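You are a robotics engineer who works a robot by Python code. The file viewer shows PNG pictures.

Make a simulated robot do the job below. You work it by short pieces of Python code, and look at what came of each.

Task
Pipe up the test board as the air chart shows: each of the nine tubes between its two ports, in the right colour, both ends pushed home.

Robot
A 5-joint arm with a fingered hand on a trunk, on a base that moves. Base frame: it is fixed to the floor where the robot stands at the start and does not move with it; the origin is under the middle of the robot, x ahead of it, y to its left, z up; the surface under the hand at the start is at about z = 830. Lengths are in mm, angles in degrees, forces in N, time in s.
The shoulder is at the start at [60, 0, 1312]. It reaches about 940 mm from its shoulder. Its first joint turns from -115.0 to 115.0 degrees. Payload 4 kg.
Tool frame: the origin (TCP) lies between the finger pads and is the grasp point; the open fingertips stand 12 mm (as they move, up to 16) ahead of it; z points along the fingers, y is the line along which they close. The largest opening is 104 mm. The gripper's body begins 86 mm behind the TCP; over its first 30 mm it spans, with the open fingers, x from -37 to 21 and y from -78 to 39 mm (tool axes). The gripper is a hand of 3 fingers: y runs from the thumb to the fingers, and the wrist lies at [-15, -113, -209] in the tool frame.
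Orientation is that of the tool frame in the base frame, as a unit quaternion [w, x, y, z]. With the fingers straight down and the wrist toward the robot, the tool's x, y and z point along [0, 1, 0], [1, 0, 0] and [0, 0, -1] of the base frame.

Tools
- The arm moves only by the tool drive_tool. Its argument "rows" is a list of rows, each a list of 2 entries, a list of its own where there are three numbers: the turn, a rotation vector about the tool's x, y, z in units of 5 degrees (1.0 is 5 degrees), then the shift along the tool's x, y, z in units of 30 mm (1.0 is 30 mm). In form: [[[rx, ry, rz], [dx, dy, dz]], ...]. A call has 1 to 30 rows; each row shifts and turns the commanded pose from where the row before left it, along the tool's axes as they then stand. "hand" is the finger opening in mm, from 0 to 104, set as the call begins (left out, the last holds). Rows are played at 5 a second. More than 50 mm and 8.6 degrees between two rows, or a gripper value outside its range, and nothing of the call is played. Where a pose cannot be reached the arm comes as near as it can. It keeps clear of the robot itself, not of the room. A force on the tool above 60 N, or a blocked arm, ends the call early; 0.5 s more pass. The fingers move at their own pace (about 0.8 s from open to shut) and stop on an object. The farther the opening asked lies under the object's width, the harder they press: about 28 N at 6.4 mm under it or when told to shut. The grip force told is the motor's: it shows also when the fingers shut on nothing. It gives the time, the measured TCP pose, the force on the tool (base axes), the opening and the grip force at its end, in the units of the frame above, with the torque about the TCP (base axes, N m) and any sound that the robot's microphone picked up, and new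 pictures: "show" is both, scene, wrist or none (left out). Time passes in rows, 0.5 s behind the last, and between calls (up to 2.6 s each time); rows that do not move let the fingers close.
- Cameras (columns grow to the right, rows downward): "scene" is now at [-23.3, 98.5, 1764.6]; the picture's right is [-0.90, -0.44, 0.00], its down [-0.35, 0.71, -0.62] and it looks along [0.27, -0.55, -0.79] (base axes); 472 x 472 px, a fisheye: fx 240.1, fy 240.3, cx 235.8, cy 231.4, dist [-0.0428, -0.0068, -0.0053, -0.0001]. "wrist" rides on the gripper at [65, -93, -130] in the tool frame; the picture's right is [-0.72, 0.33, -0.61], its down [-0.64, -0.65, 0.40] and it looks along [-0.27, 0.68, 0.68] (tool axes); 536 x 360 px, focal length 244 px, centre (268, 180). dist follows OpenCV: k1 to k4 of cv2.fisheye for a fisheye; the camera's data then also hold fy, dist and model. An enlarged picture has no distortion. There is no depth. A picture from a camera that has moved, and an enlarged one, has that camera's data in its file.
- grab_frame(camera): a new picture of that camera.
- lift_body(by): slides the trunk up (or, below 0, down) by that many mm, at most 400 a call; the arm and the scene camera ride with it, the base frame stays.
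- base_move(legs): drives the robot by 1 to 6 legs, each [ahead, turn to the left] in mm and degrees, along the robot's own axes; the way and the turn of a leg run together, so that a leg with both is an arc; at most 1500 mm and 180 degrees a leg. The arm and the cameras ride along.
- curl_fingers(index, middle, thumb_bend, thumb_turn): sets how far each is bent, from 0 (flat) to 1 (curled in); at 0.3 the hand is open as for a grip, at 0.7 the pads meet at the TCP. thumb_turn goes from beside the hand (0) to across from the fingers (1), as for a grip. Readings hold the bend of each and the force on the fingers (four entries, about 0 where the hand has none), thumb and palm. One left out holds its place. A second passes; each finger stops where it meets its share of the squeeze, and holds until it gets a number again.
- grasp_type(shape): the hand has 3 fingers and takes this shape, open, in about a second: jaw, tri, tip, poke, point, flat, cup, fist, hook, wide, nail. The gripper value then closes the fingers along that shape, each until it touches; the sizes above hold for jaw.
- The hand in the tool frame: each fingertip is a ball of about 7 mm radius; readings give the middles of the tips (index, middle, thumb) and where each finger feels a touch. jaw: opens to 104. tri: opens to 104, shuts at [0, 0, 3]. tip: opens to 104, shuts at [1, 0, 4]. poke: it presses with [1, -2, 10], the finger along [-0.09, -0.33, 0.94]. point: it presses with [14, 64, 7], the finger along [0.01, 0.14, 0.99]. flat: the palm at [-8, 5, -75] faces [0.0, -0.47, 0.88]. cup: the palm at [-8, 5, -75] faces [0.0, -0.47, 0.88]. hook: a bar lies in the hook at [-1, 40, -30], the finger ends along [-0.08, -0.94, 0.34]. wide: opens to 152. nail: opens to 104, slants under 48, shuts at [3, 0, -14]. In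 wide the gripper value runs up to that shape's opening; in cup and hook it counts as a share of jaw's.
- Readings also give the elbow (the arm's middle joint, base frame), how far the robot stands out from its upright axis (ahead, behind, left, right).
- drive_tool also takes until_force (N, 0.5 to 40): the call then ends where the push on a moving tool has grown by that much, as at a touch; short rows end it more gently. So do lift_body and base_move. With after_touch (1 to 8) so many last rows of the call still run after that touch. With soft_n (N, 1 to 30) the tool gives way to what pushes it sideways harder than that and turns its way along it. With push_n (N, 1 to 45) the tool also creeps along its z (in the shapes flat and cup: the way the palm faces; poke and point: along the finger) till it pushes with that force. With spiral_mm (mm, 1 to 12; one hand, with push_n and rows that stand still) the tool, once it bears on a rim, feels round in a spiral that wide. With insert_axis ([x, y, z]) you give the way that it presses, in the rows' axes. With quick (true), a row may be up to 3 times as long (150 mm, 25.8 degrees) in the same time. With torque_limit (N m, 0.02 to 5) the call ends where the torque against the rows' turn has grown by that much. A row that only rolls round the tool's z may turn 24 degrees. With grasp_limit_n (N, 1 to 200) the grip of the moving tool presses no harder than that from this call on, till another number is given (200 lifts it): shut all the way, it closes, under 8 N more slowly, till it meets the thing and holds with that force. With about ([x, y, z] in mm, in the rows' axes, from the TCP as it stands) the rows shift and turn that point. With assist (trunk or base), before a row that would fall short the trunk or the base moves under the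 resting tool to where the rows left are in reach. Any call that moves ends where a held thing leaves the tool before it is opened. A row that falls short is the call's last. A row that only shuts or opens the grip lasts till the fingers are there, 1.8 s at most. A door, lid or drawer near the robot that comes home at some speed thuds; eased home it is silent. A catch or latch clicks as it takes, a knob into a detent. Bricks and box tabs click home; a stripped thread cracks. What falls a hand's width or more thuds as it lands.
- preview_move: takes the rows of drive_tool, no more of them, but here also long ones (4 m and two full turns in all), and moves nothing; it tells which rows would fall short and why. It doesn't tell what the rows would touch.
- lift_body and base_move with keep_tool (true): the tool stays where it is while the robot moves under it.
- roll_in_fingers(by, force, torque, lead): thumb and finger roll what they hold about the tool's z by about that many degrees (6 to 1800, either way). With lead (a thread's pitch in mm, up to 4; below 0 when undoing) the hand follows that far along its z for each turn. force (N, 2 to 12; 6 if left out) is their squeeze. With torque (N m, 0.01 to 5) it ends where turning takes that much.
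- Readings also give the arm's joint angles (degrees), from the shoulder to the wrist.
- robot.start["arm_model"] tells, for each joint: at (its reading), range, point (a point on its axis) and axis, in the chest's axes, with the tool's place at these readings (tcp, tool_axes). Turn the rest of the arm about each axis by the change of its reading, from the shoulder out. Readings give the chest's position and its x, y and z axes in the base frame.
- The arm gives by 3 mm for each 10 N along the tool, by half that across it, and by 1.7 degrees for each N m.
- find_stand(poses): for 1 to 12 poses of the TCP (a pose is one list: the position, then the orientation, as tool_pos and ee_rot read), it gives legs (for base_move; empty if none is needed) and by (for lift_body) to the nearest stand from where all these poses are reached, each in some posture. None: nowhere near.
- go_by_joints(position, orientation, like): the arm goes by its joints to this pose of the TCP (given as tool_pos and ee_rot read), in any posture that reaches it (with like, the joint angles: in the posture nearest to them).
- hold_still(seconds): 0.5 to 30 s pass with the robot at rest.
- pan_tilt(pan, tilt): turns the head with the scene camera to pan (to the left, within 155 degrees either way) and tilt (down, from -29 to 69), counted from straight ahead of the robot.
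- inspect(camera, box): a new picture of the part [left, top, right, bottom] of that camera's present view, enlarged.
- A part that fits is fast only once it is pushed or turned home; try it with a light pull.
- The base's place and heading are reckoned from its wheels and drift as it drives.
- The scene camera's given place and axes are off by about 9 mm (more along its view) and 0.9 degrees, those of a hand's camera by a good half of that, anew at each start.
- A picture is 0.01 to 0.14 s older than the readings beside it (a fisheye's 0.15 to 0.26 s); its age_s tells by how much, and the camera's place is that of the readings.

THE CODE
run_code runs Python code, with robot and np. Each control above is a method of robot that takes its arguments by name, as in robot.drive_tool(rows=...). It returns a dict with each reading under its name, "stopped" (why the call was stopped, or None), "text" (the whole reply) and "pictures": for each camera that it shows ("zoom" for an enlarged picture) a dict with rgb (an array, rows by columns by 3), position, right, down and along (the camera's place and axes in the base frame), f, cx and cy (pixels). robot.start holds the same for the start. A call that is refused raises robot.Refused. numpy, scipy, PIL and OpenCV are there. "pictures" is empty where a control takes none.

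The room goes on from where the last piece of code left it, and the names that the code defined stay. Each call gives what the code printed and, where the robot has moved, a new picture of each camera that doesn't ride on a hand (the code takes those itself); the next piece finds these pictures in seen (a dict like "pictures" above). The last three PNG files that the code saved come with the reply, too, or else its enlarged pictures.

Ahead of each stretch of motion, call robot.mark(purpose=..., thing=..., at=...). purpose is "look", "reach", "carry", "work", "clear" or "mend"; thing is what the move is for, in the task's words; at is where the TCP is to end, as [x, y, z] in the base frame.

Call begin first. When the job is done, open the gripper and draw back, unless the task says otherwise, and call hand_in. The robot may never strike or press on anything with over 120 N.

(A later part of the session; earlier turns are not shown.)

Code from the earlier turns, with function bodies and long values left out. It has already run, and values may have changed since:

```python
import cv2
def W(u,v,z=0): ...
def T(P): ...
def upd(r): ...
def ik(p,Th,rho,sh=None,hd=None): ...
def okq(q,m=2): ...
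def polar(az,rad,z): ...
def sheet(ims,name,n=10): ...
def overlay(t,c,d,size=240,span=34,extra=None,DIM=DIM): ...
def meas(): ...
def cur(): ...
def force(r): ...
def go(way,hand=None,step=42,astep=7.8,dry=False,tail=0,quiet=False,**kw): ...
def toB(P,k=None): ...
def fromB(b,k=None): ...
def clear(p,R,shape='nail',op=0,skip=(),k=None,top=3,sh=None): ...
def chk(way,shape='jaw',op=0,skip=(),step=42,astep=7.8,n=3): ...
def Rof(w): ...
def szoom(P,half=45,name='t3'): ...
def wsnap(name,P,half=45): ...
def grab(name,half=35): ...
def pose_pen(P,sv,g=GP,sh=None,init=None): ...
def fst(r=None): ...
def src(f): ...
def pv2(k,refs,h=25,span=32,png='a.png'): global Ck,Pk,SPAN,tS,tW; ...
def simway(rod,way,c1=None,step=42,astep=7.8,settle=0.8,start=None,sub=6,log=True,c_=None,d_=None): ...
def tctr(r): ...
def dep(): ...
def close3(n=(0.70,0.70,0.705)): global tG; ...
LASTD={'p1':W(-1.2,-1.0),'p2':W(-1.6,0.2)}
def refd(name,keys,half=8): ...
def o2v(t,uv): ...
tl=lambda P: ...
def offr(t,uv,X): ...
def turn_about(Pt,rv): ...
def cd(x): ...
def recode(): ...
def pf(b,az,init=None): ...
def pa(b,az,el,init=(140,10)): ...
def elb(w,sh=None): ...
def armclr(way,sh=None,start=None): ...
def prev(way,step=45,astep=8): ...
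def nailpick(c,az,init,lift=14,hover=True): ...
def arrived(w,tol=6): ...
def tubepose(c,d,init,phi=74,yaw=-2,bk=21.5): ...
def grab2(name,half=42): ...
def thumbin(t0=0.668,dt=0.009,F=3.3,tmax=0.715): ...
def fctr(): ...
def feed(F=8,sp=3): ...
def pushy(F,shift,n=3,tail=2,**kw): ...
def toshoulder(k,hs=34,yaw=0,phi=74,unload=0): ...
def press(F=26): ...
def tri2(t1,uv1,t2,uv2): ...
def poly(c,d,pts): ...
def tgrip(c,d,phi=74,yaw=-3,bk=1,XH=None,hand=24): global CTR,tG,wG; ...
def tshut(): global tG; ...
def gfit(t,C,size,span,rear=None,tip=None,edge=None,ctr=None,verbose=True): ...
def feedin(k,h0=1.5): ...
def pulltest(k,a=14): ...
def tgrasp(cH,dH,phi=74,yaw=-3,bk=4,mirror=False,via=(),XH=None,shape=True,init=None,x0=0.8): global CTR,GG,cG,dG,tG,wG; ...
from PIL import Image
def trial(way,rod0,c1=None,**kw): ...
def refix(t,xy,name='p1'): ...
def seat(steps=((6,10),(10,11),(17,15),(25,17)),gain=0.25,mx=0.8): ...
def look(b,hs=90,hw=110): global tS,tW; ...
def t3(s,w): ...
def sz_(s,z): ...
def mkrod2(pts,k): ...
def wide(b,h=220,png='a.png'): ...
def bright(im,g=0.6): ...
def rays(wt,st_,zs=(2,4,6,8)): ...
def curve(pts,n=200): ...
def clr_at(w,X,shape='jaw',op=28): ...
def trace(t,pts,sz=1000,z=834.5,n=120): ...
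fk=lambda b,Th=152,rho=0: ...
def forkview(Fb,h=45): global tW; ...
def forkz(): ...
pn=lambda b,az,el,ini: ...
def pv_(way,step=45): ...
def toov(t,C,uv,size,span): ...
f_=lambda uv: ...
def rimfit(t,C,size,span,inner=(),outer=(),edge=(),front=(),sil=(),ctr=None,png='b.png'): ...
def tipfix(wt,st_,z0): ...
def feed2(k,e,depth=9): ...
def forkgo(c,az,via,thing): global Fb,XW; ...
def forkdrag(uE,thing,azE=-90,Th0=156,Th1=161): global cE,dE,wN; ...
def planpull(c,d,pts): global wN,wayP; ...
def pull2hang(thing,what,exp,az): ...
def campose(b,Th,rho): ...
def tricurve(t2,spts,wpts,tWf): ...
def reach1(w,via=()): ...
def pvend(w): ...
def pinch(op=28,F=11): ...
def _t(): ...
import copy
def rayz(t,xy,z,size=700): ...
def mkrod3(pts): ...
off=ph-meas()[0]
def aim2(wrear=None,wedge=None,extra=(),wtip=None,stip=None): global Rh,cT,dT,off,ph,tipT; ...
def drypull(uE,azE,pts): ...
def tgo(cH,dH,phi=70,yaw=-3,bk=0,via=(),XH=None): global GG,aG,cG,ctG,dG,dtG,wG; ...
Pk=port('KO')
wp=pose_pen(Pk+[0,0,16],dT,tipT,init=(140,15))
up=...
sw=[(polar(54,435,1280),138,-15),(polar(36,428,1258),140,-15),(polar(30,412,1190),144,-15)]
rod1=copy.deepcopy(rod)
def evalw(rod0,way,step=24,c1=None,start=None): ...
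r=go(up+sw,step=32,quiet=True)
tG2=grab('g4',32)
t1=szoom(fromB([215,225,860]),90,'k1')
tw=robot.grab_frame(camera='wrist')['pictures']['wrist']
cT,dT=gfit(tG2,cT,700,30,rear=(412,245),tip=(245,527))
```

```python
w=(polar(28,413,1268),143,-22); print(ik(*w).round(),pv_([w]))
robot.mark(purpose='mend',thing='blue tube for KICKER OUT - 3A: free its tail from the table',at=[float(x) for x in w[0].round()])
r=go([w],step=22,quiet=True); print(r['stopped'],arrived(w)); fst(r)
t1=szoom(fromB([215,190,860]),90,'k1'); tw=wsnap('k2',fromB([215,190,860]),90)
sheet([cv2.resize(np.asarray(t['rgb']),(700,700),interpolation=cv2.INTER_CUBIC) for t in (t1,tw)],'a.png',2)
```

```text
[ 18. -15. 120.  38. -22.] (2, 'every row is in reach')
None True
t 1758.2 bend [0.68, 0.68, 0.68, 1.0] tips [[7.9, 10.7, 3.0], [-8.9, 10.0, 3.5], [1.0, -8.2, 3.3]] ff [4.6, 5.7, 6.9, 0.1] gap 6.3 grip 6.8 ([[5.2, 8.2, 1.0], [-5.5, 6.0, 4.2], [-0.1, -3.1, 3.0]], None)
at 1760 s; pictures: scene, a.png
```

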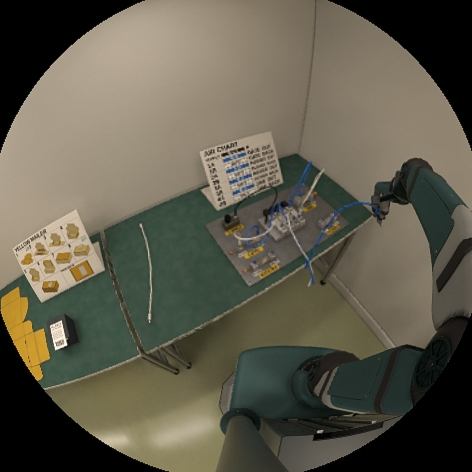

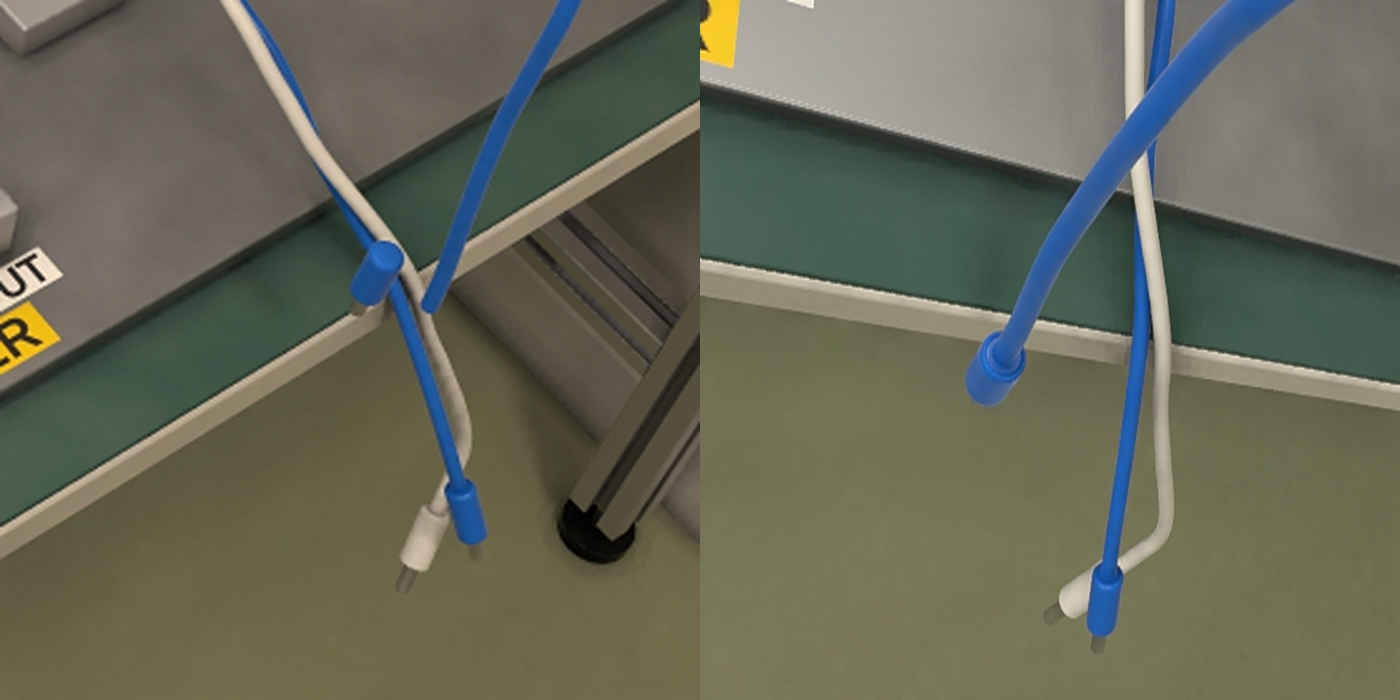

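```python
t1=szoom(fromB([215,190,860]),90,'k1'); tw=wsnap('k2',fromB([215,190,860]),90)
sheet([cv2.resize(np.asarray(t['rgb']),(700,700),interpolation=cv2.INTER_CUBIC) for t in (t1,tw)],'a.png',2); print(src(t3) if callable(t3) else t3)
```

```text
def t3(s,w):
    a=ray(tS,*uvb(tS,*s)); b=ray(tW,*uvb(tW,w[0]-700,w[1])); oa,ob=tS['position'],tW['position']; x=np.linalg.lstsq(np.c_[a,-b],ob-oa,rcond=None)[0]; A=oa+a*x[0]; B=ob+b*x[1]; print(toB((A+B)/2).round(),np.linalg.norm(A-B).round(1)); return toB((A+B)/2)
at 1764 s; pictures: a.png
```

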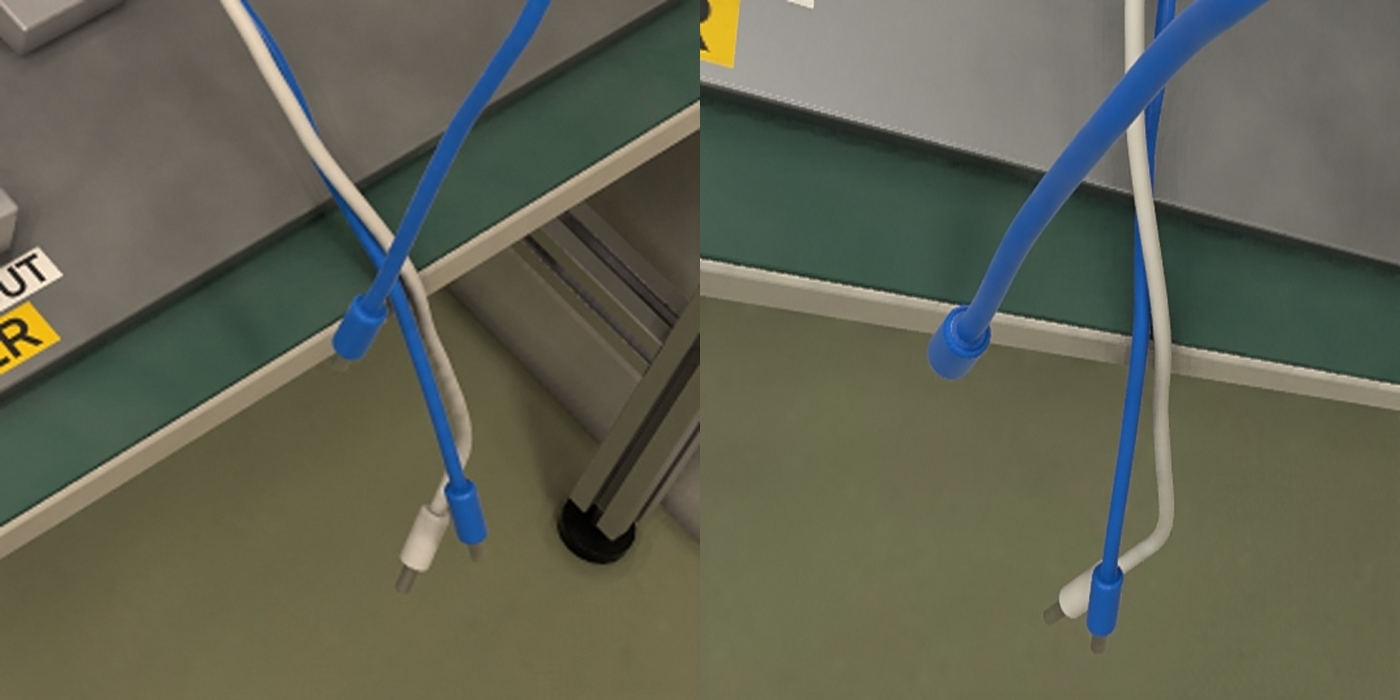

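```python
tS,tW=t1,tw
t3((358,330),(958,345)); print('blue 2A'); t3((467,513),(1105,600)); t3((476,555),(1098,648)); print('white 2B'); t3((423,538),(1080,595)); t3((404,587),(1049,618)); t3((465,440),(1163,535))
dn=[(polar(29,413,1160),146,-19),(polar(33,410,1075),149,-16),(fromB([175,158,1030]),152,-15),(fromB([235,215,1020]),152,-15),(fromB([215,290,995]),148,-8)]
wp=pose_pen(Pk+[0,0,18],np.array([-0.3,-0.05,0.95]),cT+26*np.array([-0.3,-0.05,0.95]),init=(140,15)); print(wp[1:])
fin=[(wp[0]+W(10,-2,25),wp[1]+2,wp[2]-8),wp]
rod1b=copy.deepcopy(rod1); simway(rod1b,[w],step=20,log=False,settle=3.0,start=sw[-1])
tr=evalw(rod1b,dn+fin); chk(dn+fin,'jaw',4); print(pv_(dn+fin))
```

```text
[195. 175. 906.] 1.6
blue 2A
[276. 146. 741.] 0.4
[279. 135. 720.] 2.4
white 2B
[274. 155. 707.] 2.7
[268. 150. 679.] 0.9
[299. 169. 741.] 1.9
(np.float64(136.92302602669625), np.float64(26.126480193886877))
max 49.0 jump 19.0 ang [27, 28, 29, 30, 31, 32, 34, 34, 27, 14, -10, -59, -86, -85, -85] edge u 62.0 end [ 63. 183. 602.]
17 rows; least [(39.9, 'middle-KO', 16), (54.6, 'middle-KO', 15), (70.3, 'index-1Bt', 12)] IK bad [] q end [-11.  37. 124. -24.  26.]
(16, 'every row is in reach')
at 1767 s; pictures: scene
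```

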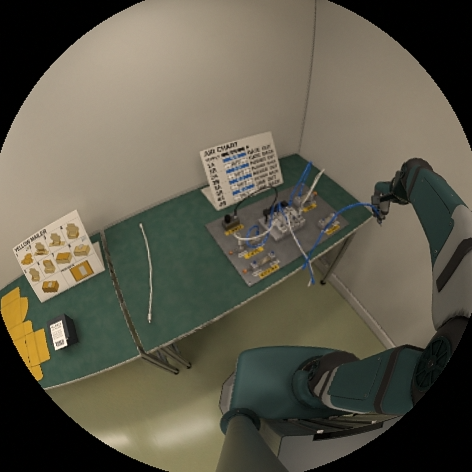

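```python
dn=[(polar(28,412,1170),144,-22),(polar(32,410,1080),149,-18),(fromB([175,158,1030]),152,-15),(fromB([232,212,1018]),152,-15),(fromB([210,278,990]),148,-8)]
fin=[(wp[0]+W(12,-6,22),wp[1]+2,wp[2]-10),(wp[0],wp[1],wp[2]-3)]
print(pv_(dn+fin))
robot.mark(purpose='carry',thing='blue tube for KICKER OUT - 3A, first end',at=[float(x) for x in wp[0].round()])
r=go(dn+fin,step=24,astep=6,quiet=True); print(r['stopped'],arrived(fin[-1])); fst(r); print(T(force(r)).round(1))
pv2('KO',['KO','KB'],h=22,span=36)
```

```text
(16, 'every row is in reach')
None True
t 1775.8 bend [0.7, 0.67, 0.69, 1.0] tips [[7.7, 8.9, 2.6], [-8.3, 10.3, 4.3], [0.4, -9.0, 3.1]] ff [3.6, 5.5, 6.5, 0.1] gap 5.2 grip 7.2 ([[3.7, 6.9, 2.5], [-6.2, 5.9, 5.0], [0.5, -4.2, 2.8]], None)
[-0.1  0.  -0.2]
p1 []
p2 [[-1.1, 0.7], [-1.0, 0.6]]
at 1778 s; pictures: scene, a.png
```

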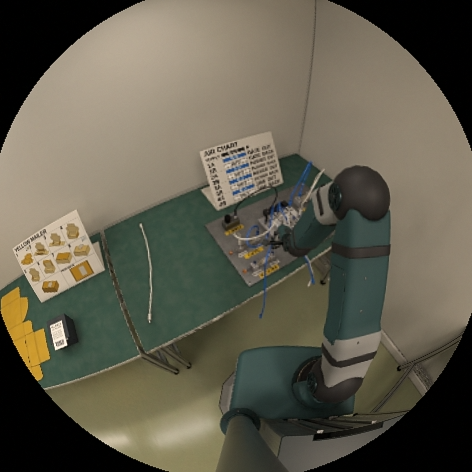

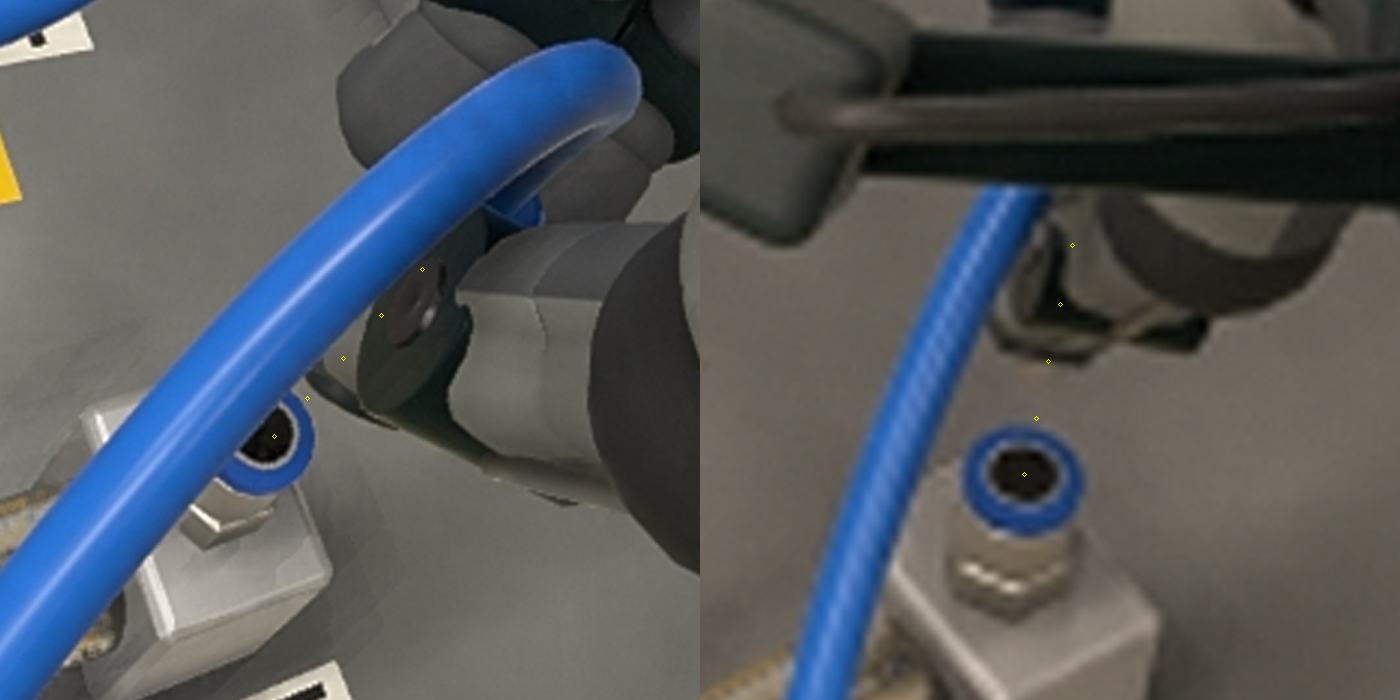

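```python
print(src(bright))
refix(tW,(267,434))
def stretch(im,lo=2,hi=98):
    a=np.asarray(im).astype(float); l,h=np.percentile(a,lo),np.percentile(a,hi); return np.clip((a-l)/(h-l)*255,0,255).astype('uint8')
ts=[szoom(Pk+[0,0,16],18,'k%d'%i) for i in (1,2,3)]
A=np.mean([np.asarray(t['rgb']).astype(float) for t in ts],0); tt=dict(ts[0]); tt['rgb']=A.astype('uint8'); tt['position']=ts[0]['position']-LASTD['p2']
sheet([stretch(overlay(tt,Pk+[0,0,16],None,700,16,extra=[(Pk+[0,0,h_],0.15) for h_ in (0,10,20)])),overlay(tW,Pk+[0,0,40],None,700,22)],'a.png',2)
```

```text
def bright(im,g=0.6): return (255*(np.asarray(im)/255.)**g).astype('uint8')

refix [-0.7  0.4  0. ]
at 1782 s; pictures: a.png
```

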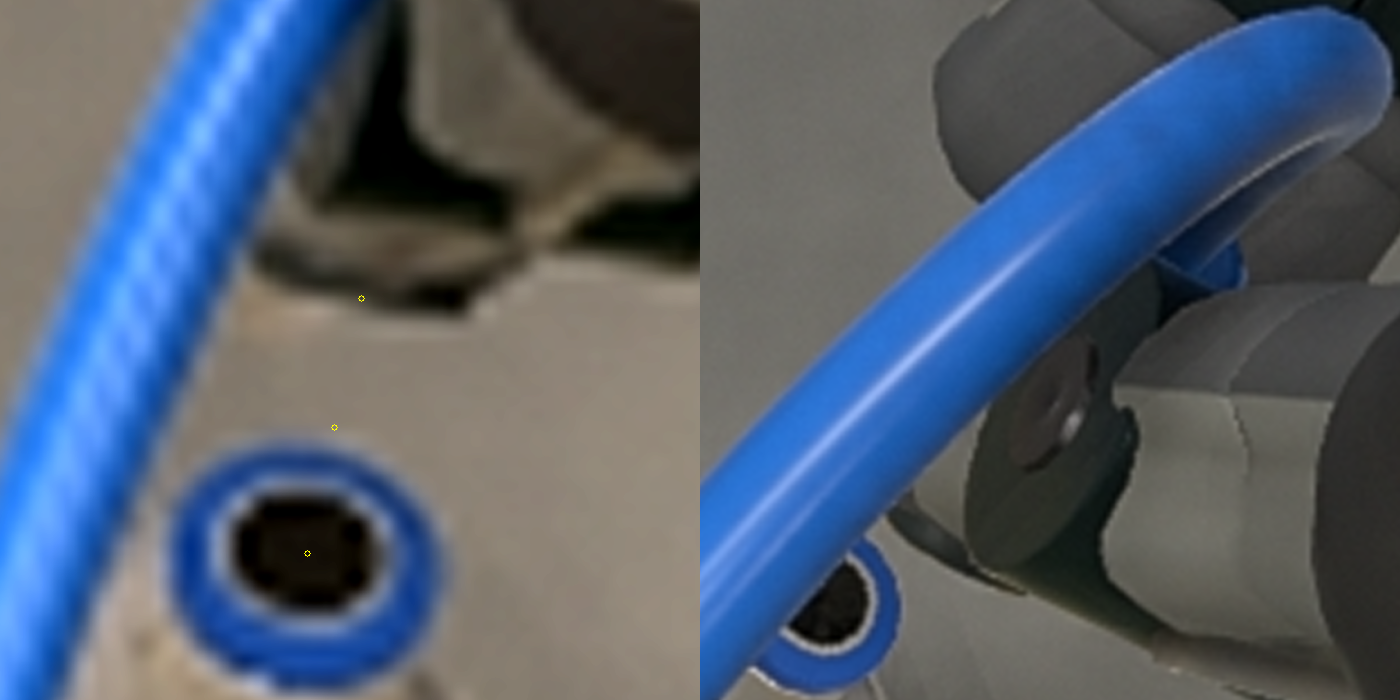

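```python
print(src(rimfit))
CTR=(fctr()+tctr(r))/2; print(fctr().round(1),tctr(r).round(1))
tG2=grab('g4',26); sheet([bright(overlay(tG2,np.array([3.,0,-5]),None,800,14),0.55)],'a.png',1)
```

```text
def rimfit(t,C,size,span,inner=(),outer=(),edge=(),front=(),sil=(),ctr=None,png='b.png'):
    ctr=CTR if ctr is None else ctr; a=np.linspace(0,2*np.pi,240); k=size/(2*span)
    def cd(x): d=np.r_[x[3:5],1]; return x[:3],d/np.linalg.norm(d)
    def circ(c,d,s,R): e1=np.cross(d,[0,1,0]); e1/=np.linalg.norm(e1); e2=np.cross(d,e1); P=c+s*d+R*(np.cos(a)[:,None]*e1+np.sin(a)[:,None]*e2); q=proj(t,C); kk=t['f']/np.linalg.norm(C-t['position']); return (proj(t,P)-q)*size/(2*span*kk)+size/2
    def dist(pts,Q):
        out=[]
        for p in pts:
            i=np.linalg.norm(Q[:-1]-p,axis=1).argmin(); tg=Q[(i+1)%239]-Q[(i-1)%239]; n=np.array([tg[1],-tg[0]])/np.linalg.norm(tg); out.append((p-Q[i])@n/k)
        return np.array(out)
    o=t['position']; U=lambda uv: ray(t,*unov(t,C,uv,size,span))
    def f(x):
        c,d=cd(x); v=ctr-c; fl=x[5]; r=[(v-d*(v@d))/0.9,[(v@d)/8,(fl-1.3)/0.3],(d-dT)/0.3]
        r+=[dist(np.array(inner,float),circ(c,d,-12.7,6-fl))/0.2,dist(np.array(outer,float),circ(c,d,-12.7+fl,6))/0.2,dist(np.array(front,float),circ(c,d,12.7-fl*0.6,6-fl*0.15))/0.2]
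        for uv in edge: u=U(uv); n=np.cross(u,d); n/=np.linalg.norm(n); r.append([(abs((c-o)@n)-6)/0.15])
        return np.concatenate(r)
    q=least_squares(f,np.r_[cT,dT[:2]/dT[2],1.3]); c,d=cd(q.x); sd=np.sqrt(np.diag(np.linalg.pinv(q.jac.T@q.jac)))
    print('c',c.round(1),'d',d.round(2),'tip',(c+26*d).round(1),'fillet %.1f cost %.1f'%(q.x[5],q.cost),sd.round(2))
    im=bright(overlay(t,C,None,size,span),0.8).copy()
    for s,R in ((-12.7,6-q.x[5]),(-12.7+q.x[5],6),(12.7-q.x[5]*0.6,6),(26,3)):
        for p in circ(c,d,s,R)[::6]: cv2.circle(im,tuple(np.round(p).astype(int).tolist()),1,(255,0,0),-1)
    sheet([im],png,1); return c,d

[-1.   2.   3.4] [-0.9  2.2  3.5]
at 1786 s; pictures: a.png
```

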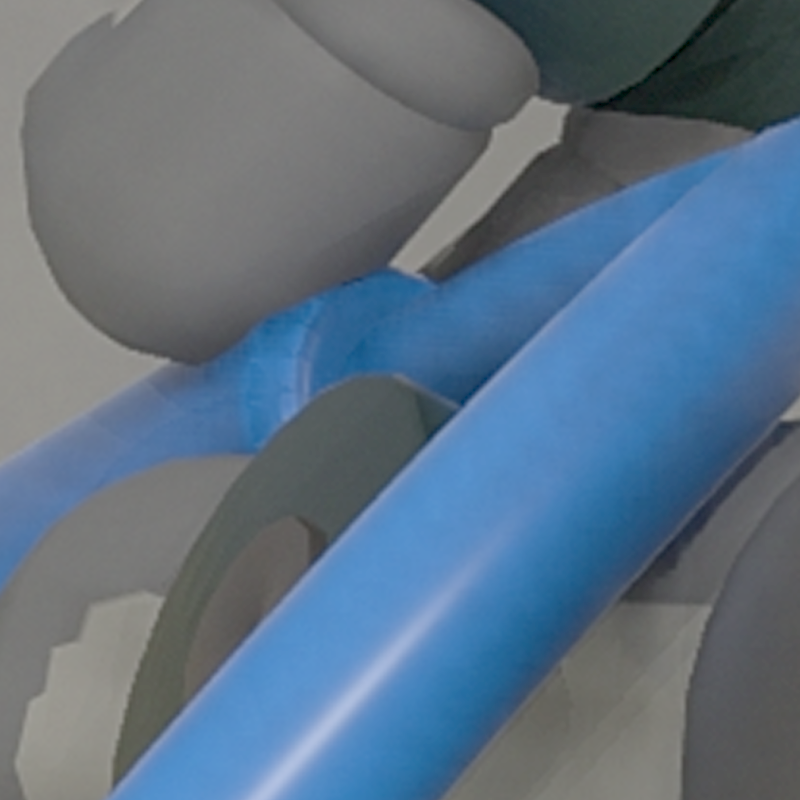

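```python
r=upd(robot.hold_still(seconds=0.5)); fst(r)
pv2('KO',['KO','KB'],h=22,span=36)
```

```text
t 1789.1 bend [0.69, 0.67, 0.7, 1.0] tips [[9.6, 8.4, 4.1], [-8.1, 10.3, 5.8], [0.4, -9.0, 3.1]] ff [4.5, 6.0, 6.3, 0.0] gap 1.8 grip 7.6 ([[4.0, 6.6, 2.6], [-3.7, 6.8, 7.3], [-0.3, -3.1, 3.6]], None)
p1 [[-1.7, 1.3]]
p2 [[-1.0, 0.7], [-1.0, 0.6]]
at 1791 s; pictures: scene, a.png
```

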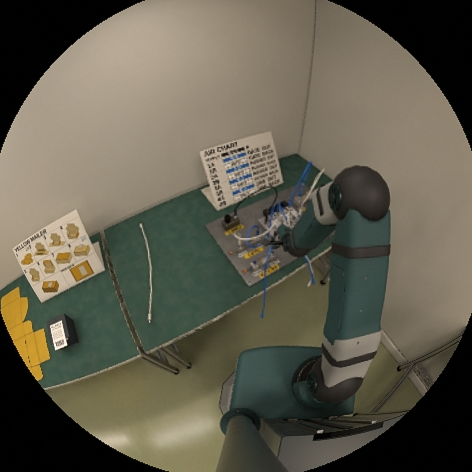

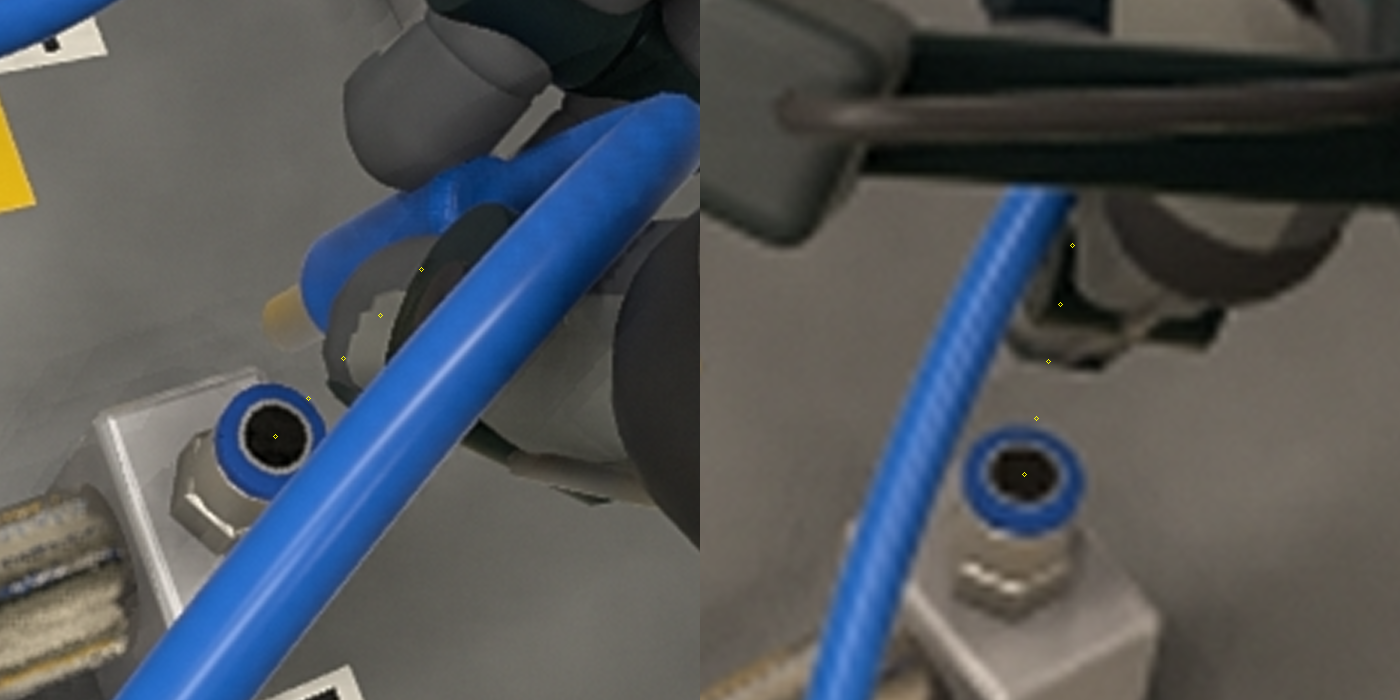

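```python
CTR=(fctr()+tctr(r))/2
cT,dT=aim2((487,192),[(425,188),(335,228)],wtip=(289,319)); tipT=cT+26*dT
wp=pose_pen(Pk-off+[0,0,5],dT,tipT,init=cur()[1:]); print(wp[1:],T(off).round(1),clear(wp[0],Rof(wp),'jaw',4,top=2))
assert np.linalg.norm(cT-CTR)<8 and abs(wp[1]-cur()[1])<20
r=go([wp],step=6,astep=3.5,quiet=True); fst(r); print(T(force(r)).round(1),dep())
pv2('KO',['KO','KB'],h=12,span=28)
```

```text
cT [-0.2  2.5 10.6] dT [-0.04  0.04  1.  ] tip-port [-1.3  6.7 16.2] lean [-0.06  0.24 -0.97] cost 12.8
(np.float64(145.28372013777582), np.float64(4.219791806806524)) [ 2.3 -0.9 -0.4] [('middle-KO', 31.8), ('middle-kicker', 50.0)]
t 1795.6 bend [0.69, 0.67, 0.7, 1.0] tips [[9.6, 8.4, 4.1], [-8.1, 10.3, 5.8], [-0.1, -8.5, 3.2]] ff [4.9, 6.2, 6.3, 0.0] gap 1.5 grip 7.6 ([[4.3, 6.4, 4.0], [-3.8, 6.9, 6.1], [0.4, -2.6, 2.6]], None)
[ 0.1  0.8 -0.1] [0.3 0.1 5.8]
p1 [[-2.9, 2.3]]
p2 [[-1.1, 0.5]]
at 1797 s; pictures: scene, b.png, a.png
```

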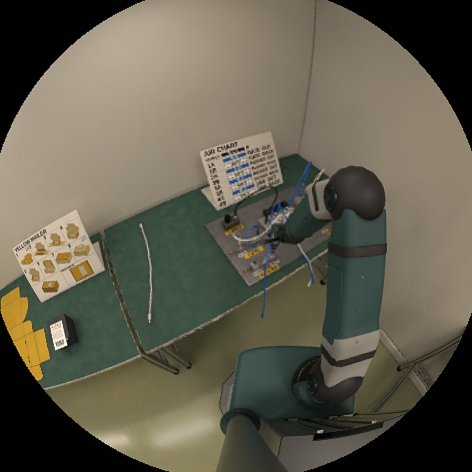

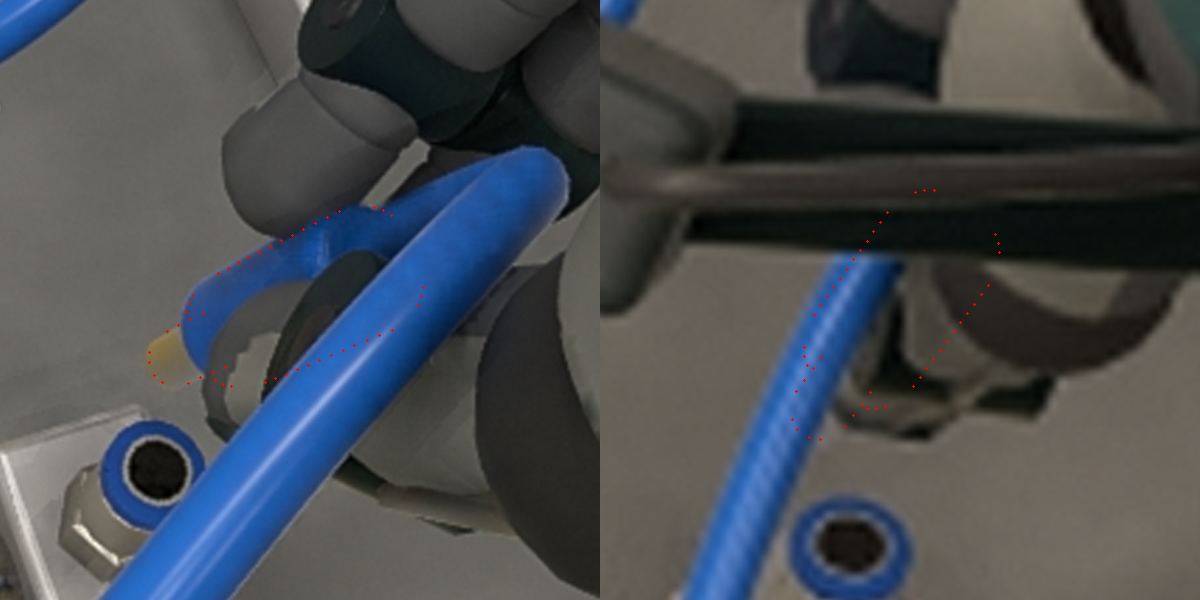

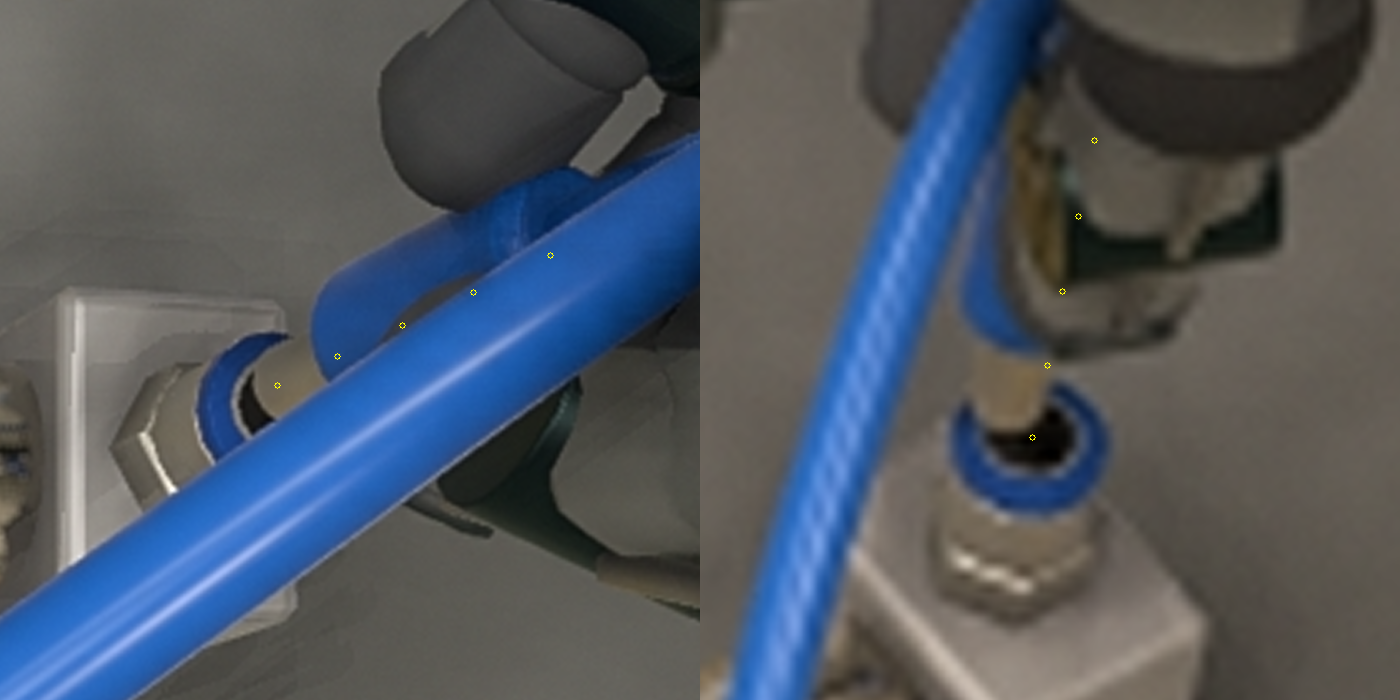

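```python
refix(tW,(280,399))
e=tipfix((283,378),(1009,400),dep()[2]-1)
r=feed2('KO',e)
pv2('KO',['KB'],h=12,span=28)
```

```text
refix [ 0.1 -1.2  0. ]
tip [-3.  -0.1  6.6] cost 5.4
[2.6 1.1 2. ] [ 0.4 -0.6  1.8] stopped in row 2: the force on the tool changed by as much as was asked; the commanded pose now lies on the row's line, as far along as the tool got
t 1799.6 bend [0.68, 0.68, 0.7, 1.0] tips [[9.6, 8.4, 4.1], [-7.5, 9.5, 4.9], [-0.1, -8.5, 3.2]] ff [5.4, 6.6, 6.7, 0.0] gap 1.8 grip 7.1 ([[5.1, 6.6, 4.3], [-4.0, 6.5, 7.1], [-0.1, -2.9, 3.4]], "stopped in row 2: the force on the tool changed by as much as was asked; the commanded pose now lies on the row's line, as far along as the tool got")
p1 []
p2 [[-1.1, 0.5]]
at 1800 s; pictures: scene, a.png
```

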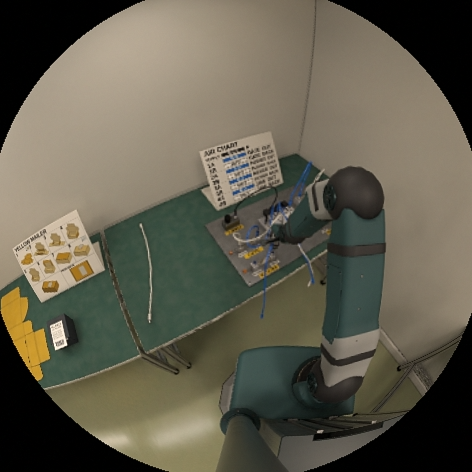

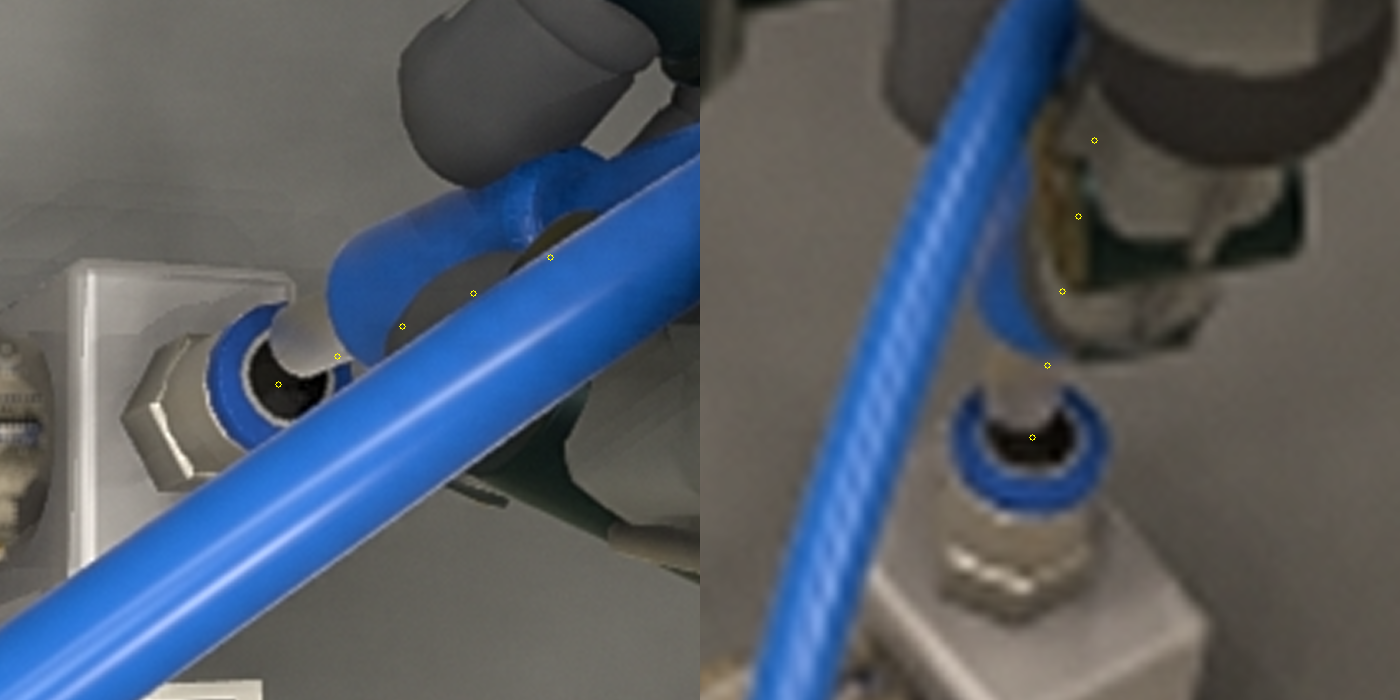

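```python
refix(tW,(288,375))
e=tipfix((303,341),(1025,399),-0.8)
tipT=tipT+2.0*dT; cT=cT+2.0*dT
p0,th,rh=cur(); p0=meas()[0]; e[2]=0
r=go([(p0+[0,0,2.5],th,rh),(p0+[0,0,2.5]-e,th,rh)],step=2.5,quiet=True); print(dep(),T(force(r)).round(1))
pv2('KO',['KB'],h=8,span=22)
```

```text
refix [1.  0.7 0. ]
tip [ 2.9  3.6 -0.9] cost 0.9
[-0.  -4.   2.4] [ 0.2  0.8 -0.4]
p1 []
p2 [[-1.1, 0.7]]
at 1801 s; pictures: scene, a.png
```

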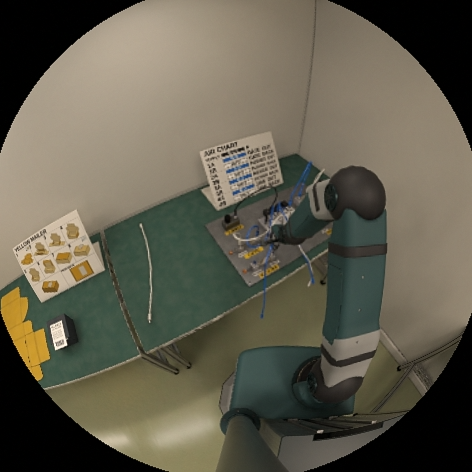

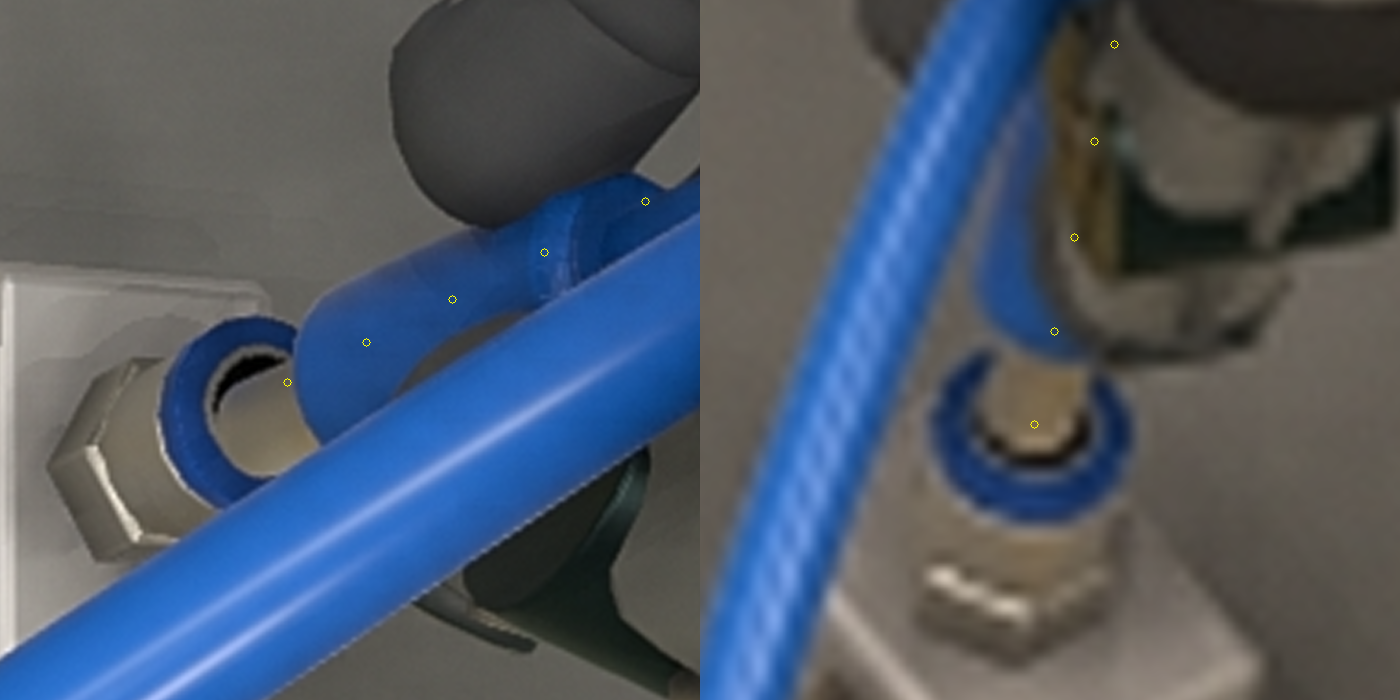

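```python
r=upd(robot.hold_still(seconds=0.5)); print(dep(),T(force(r)).round(1)); pv2('KO',['KB'],h=8,span=22)
```

```text
[ 0.2 -3.6  2.6] [ 0.  -0.1 -0.2]
p1 []
p2 [[-1.1, 0.5]]
at 1801 s; pictures: scene, a.png
```

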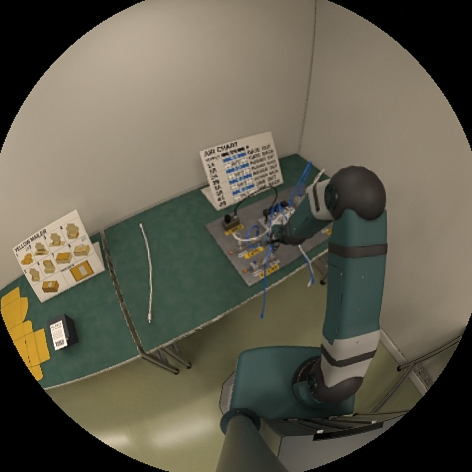

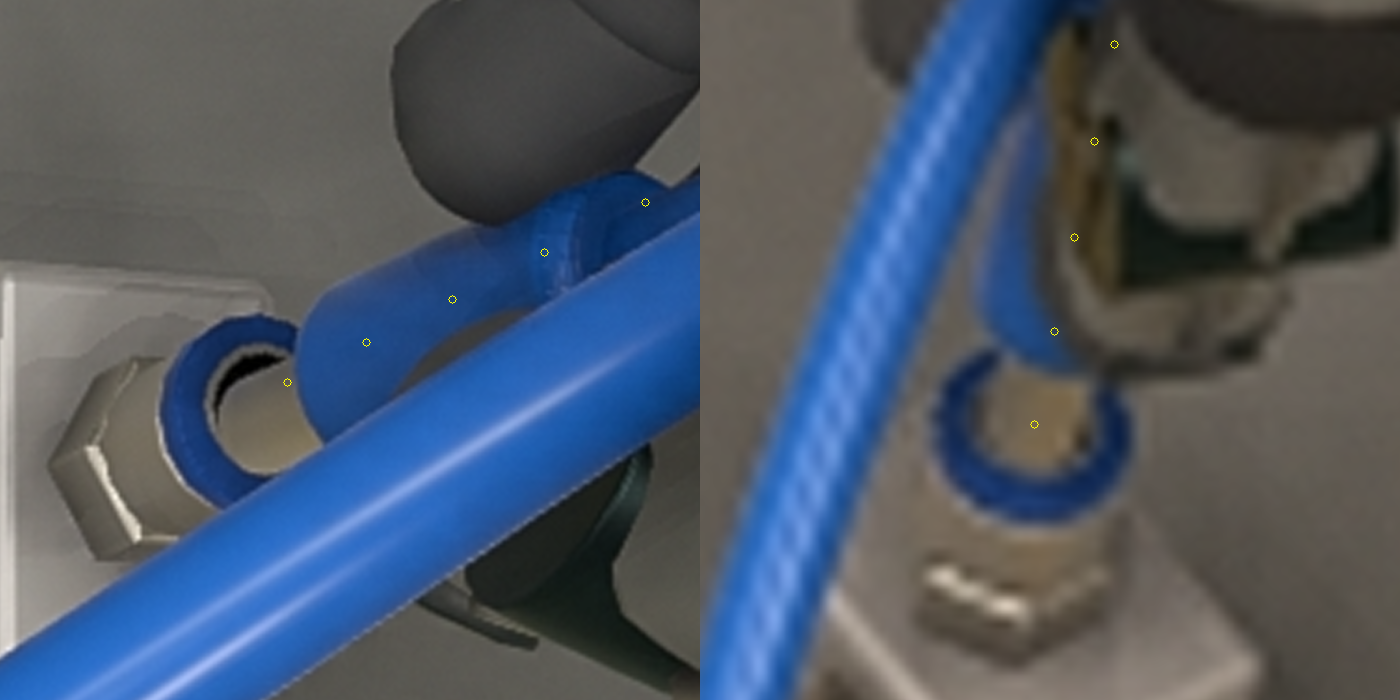

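```python
refix(tW,(264,401))
e=tipfix((263,421),(1036,436),1.8)
r=feed2('KO',e*np.array([0.9,0.9,1]))
pv2('KO',['KB'],h=8,span=22)
```

```text
refix [-1.8 -1.2  0. ]
tip [-2.9 -2.6  2.9] cost 5.4
[ 3.3 -0.5 -4.3] [ 0.3 -0.7  0.5] stopped in row 5: the force on the tool changed by as much as was asked; the commanded pose now lies on the row's line, as far along as the tool got
t 1803.5 bend [0.68, 0.68, 0.7, 1.0] tips [[9.6, 8.4, 4.1], [-7.5, 9.5, 4.9], [-0.1, -8.5, 3.2]] ff [5.3, 6.4, 6.7, 0.0] gap 1.5 grip 7.4 ([[4.6, 6.7, 4.3], [-4.8, 5.7, 7.8], [0.2, -3.8, 3.1]], "stopped in row 5: the force on the tool changed by as much as was asked; the commanded pose now lies on the row's line, as far along as the tool got")
p1 []
p2 [[-1.1, 0.5]]
at 1804 s; pictures: scene, a.png
```

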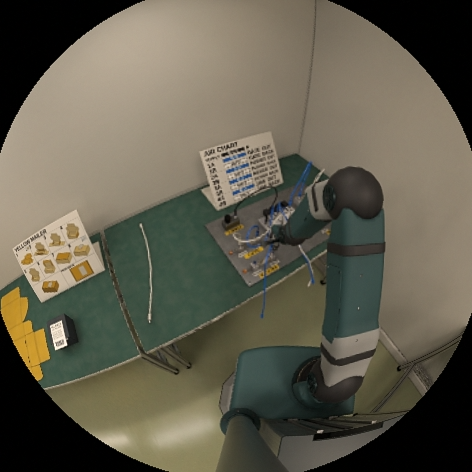

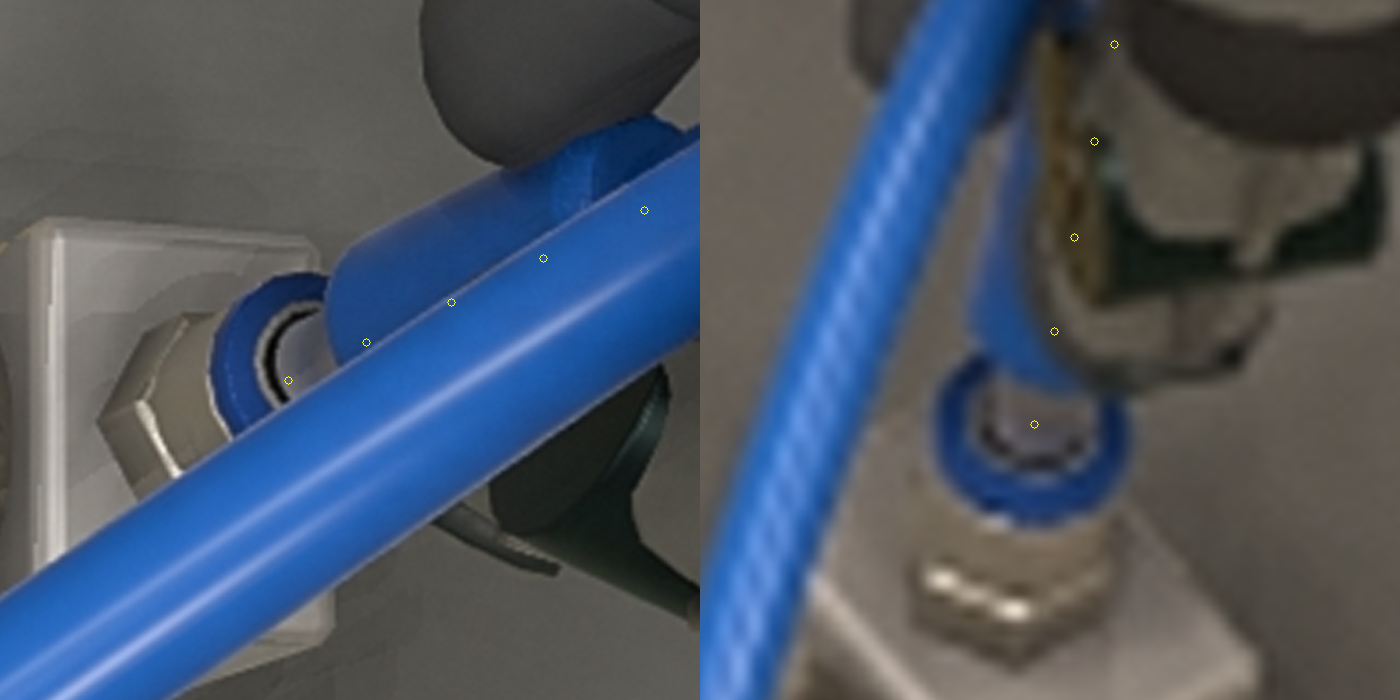

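```python
r=seat(steps=((6,9),(10,11),(17,12)))
pv2('KO',['KB'],h=10,span=24)
```

```text
[ 1.9 -0.6 -5.8] [ 0.2 -0.6  4.8] None []
t 1804.7 bend [0.69, 0.69, 0.7, 1.0] tips [[9.7, 8.6, 4.0], [-9.5, 8.0, 4.0], [-0.1, -8.5, 3.2]] ff [5.6, 7.7, 10.3, 0.1] gap 0.3 grip 8.4 ([[4.7, 7.0, 3.8], [-5.1, 6.5, 6.9], [-0.7, -2.9, 3.3]], None)
[ 3.7 -0.8 -9. ] [ 0.9 -1.2  9.3] None []
t 1805.8 bend [0.68, 0.69, 0.7, 1.0] tips [[10.6, 7.4, 4.1], [-8.1, 8.0, 4.3], [-0.1, -8.5, 3.2]] ff [9.0, 11.6, 12.8, 0.0] gap 1.2 grip 10.6 ([[5.9, 6.8, 4.1], [-3.1, 5.5, 7.7], [-0.1, -3.0, 2.5]], None)
[  3.1  -0.9 -11.6] [-0.3 -2.7 15.3] None []
t 1807.3 bend [0.69, 0.7, 0.7, 1.0] tips [[10.6, 7.4, 4.1], [-9.0, 8.2, 3.8], [-0.1, -8.5, 3.2]] ff [8.8, 11.0, 14.7, 0.0] gap 0.5 grip 11.8 ([[5.9, 5.7, 4.3], [-3.9, 5.3, 8.6], [-0.2, -3.1, 3.3]], None)
p1 []
p2 [[-1.2, 0.5]]
at 1807 s; pictures: scene, a.png
```

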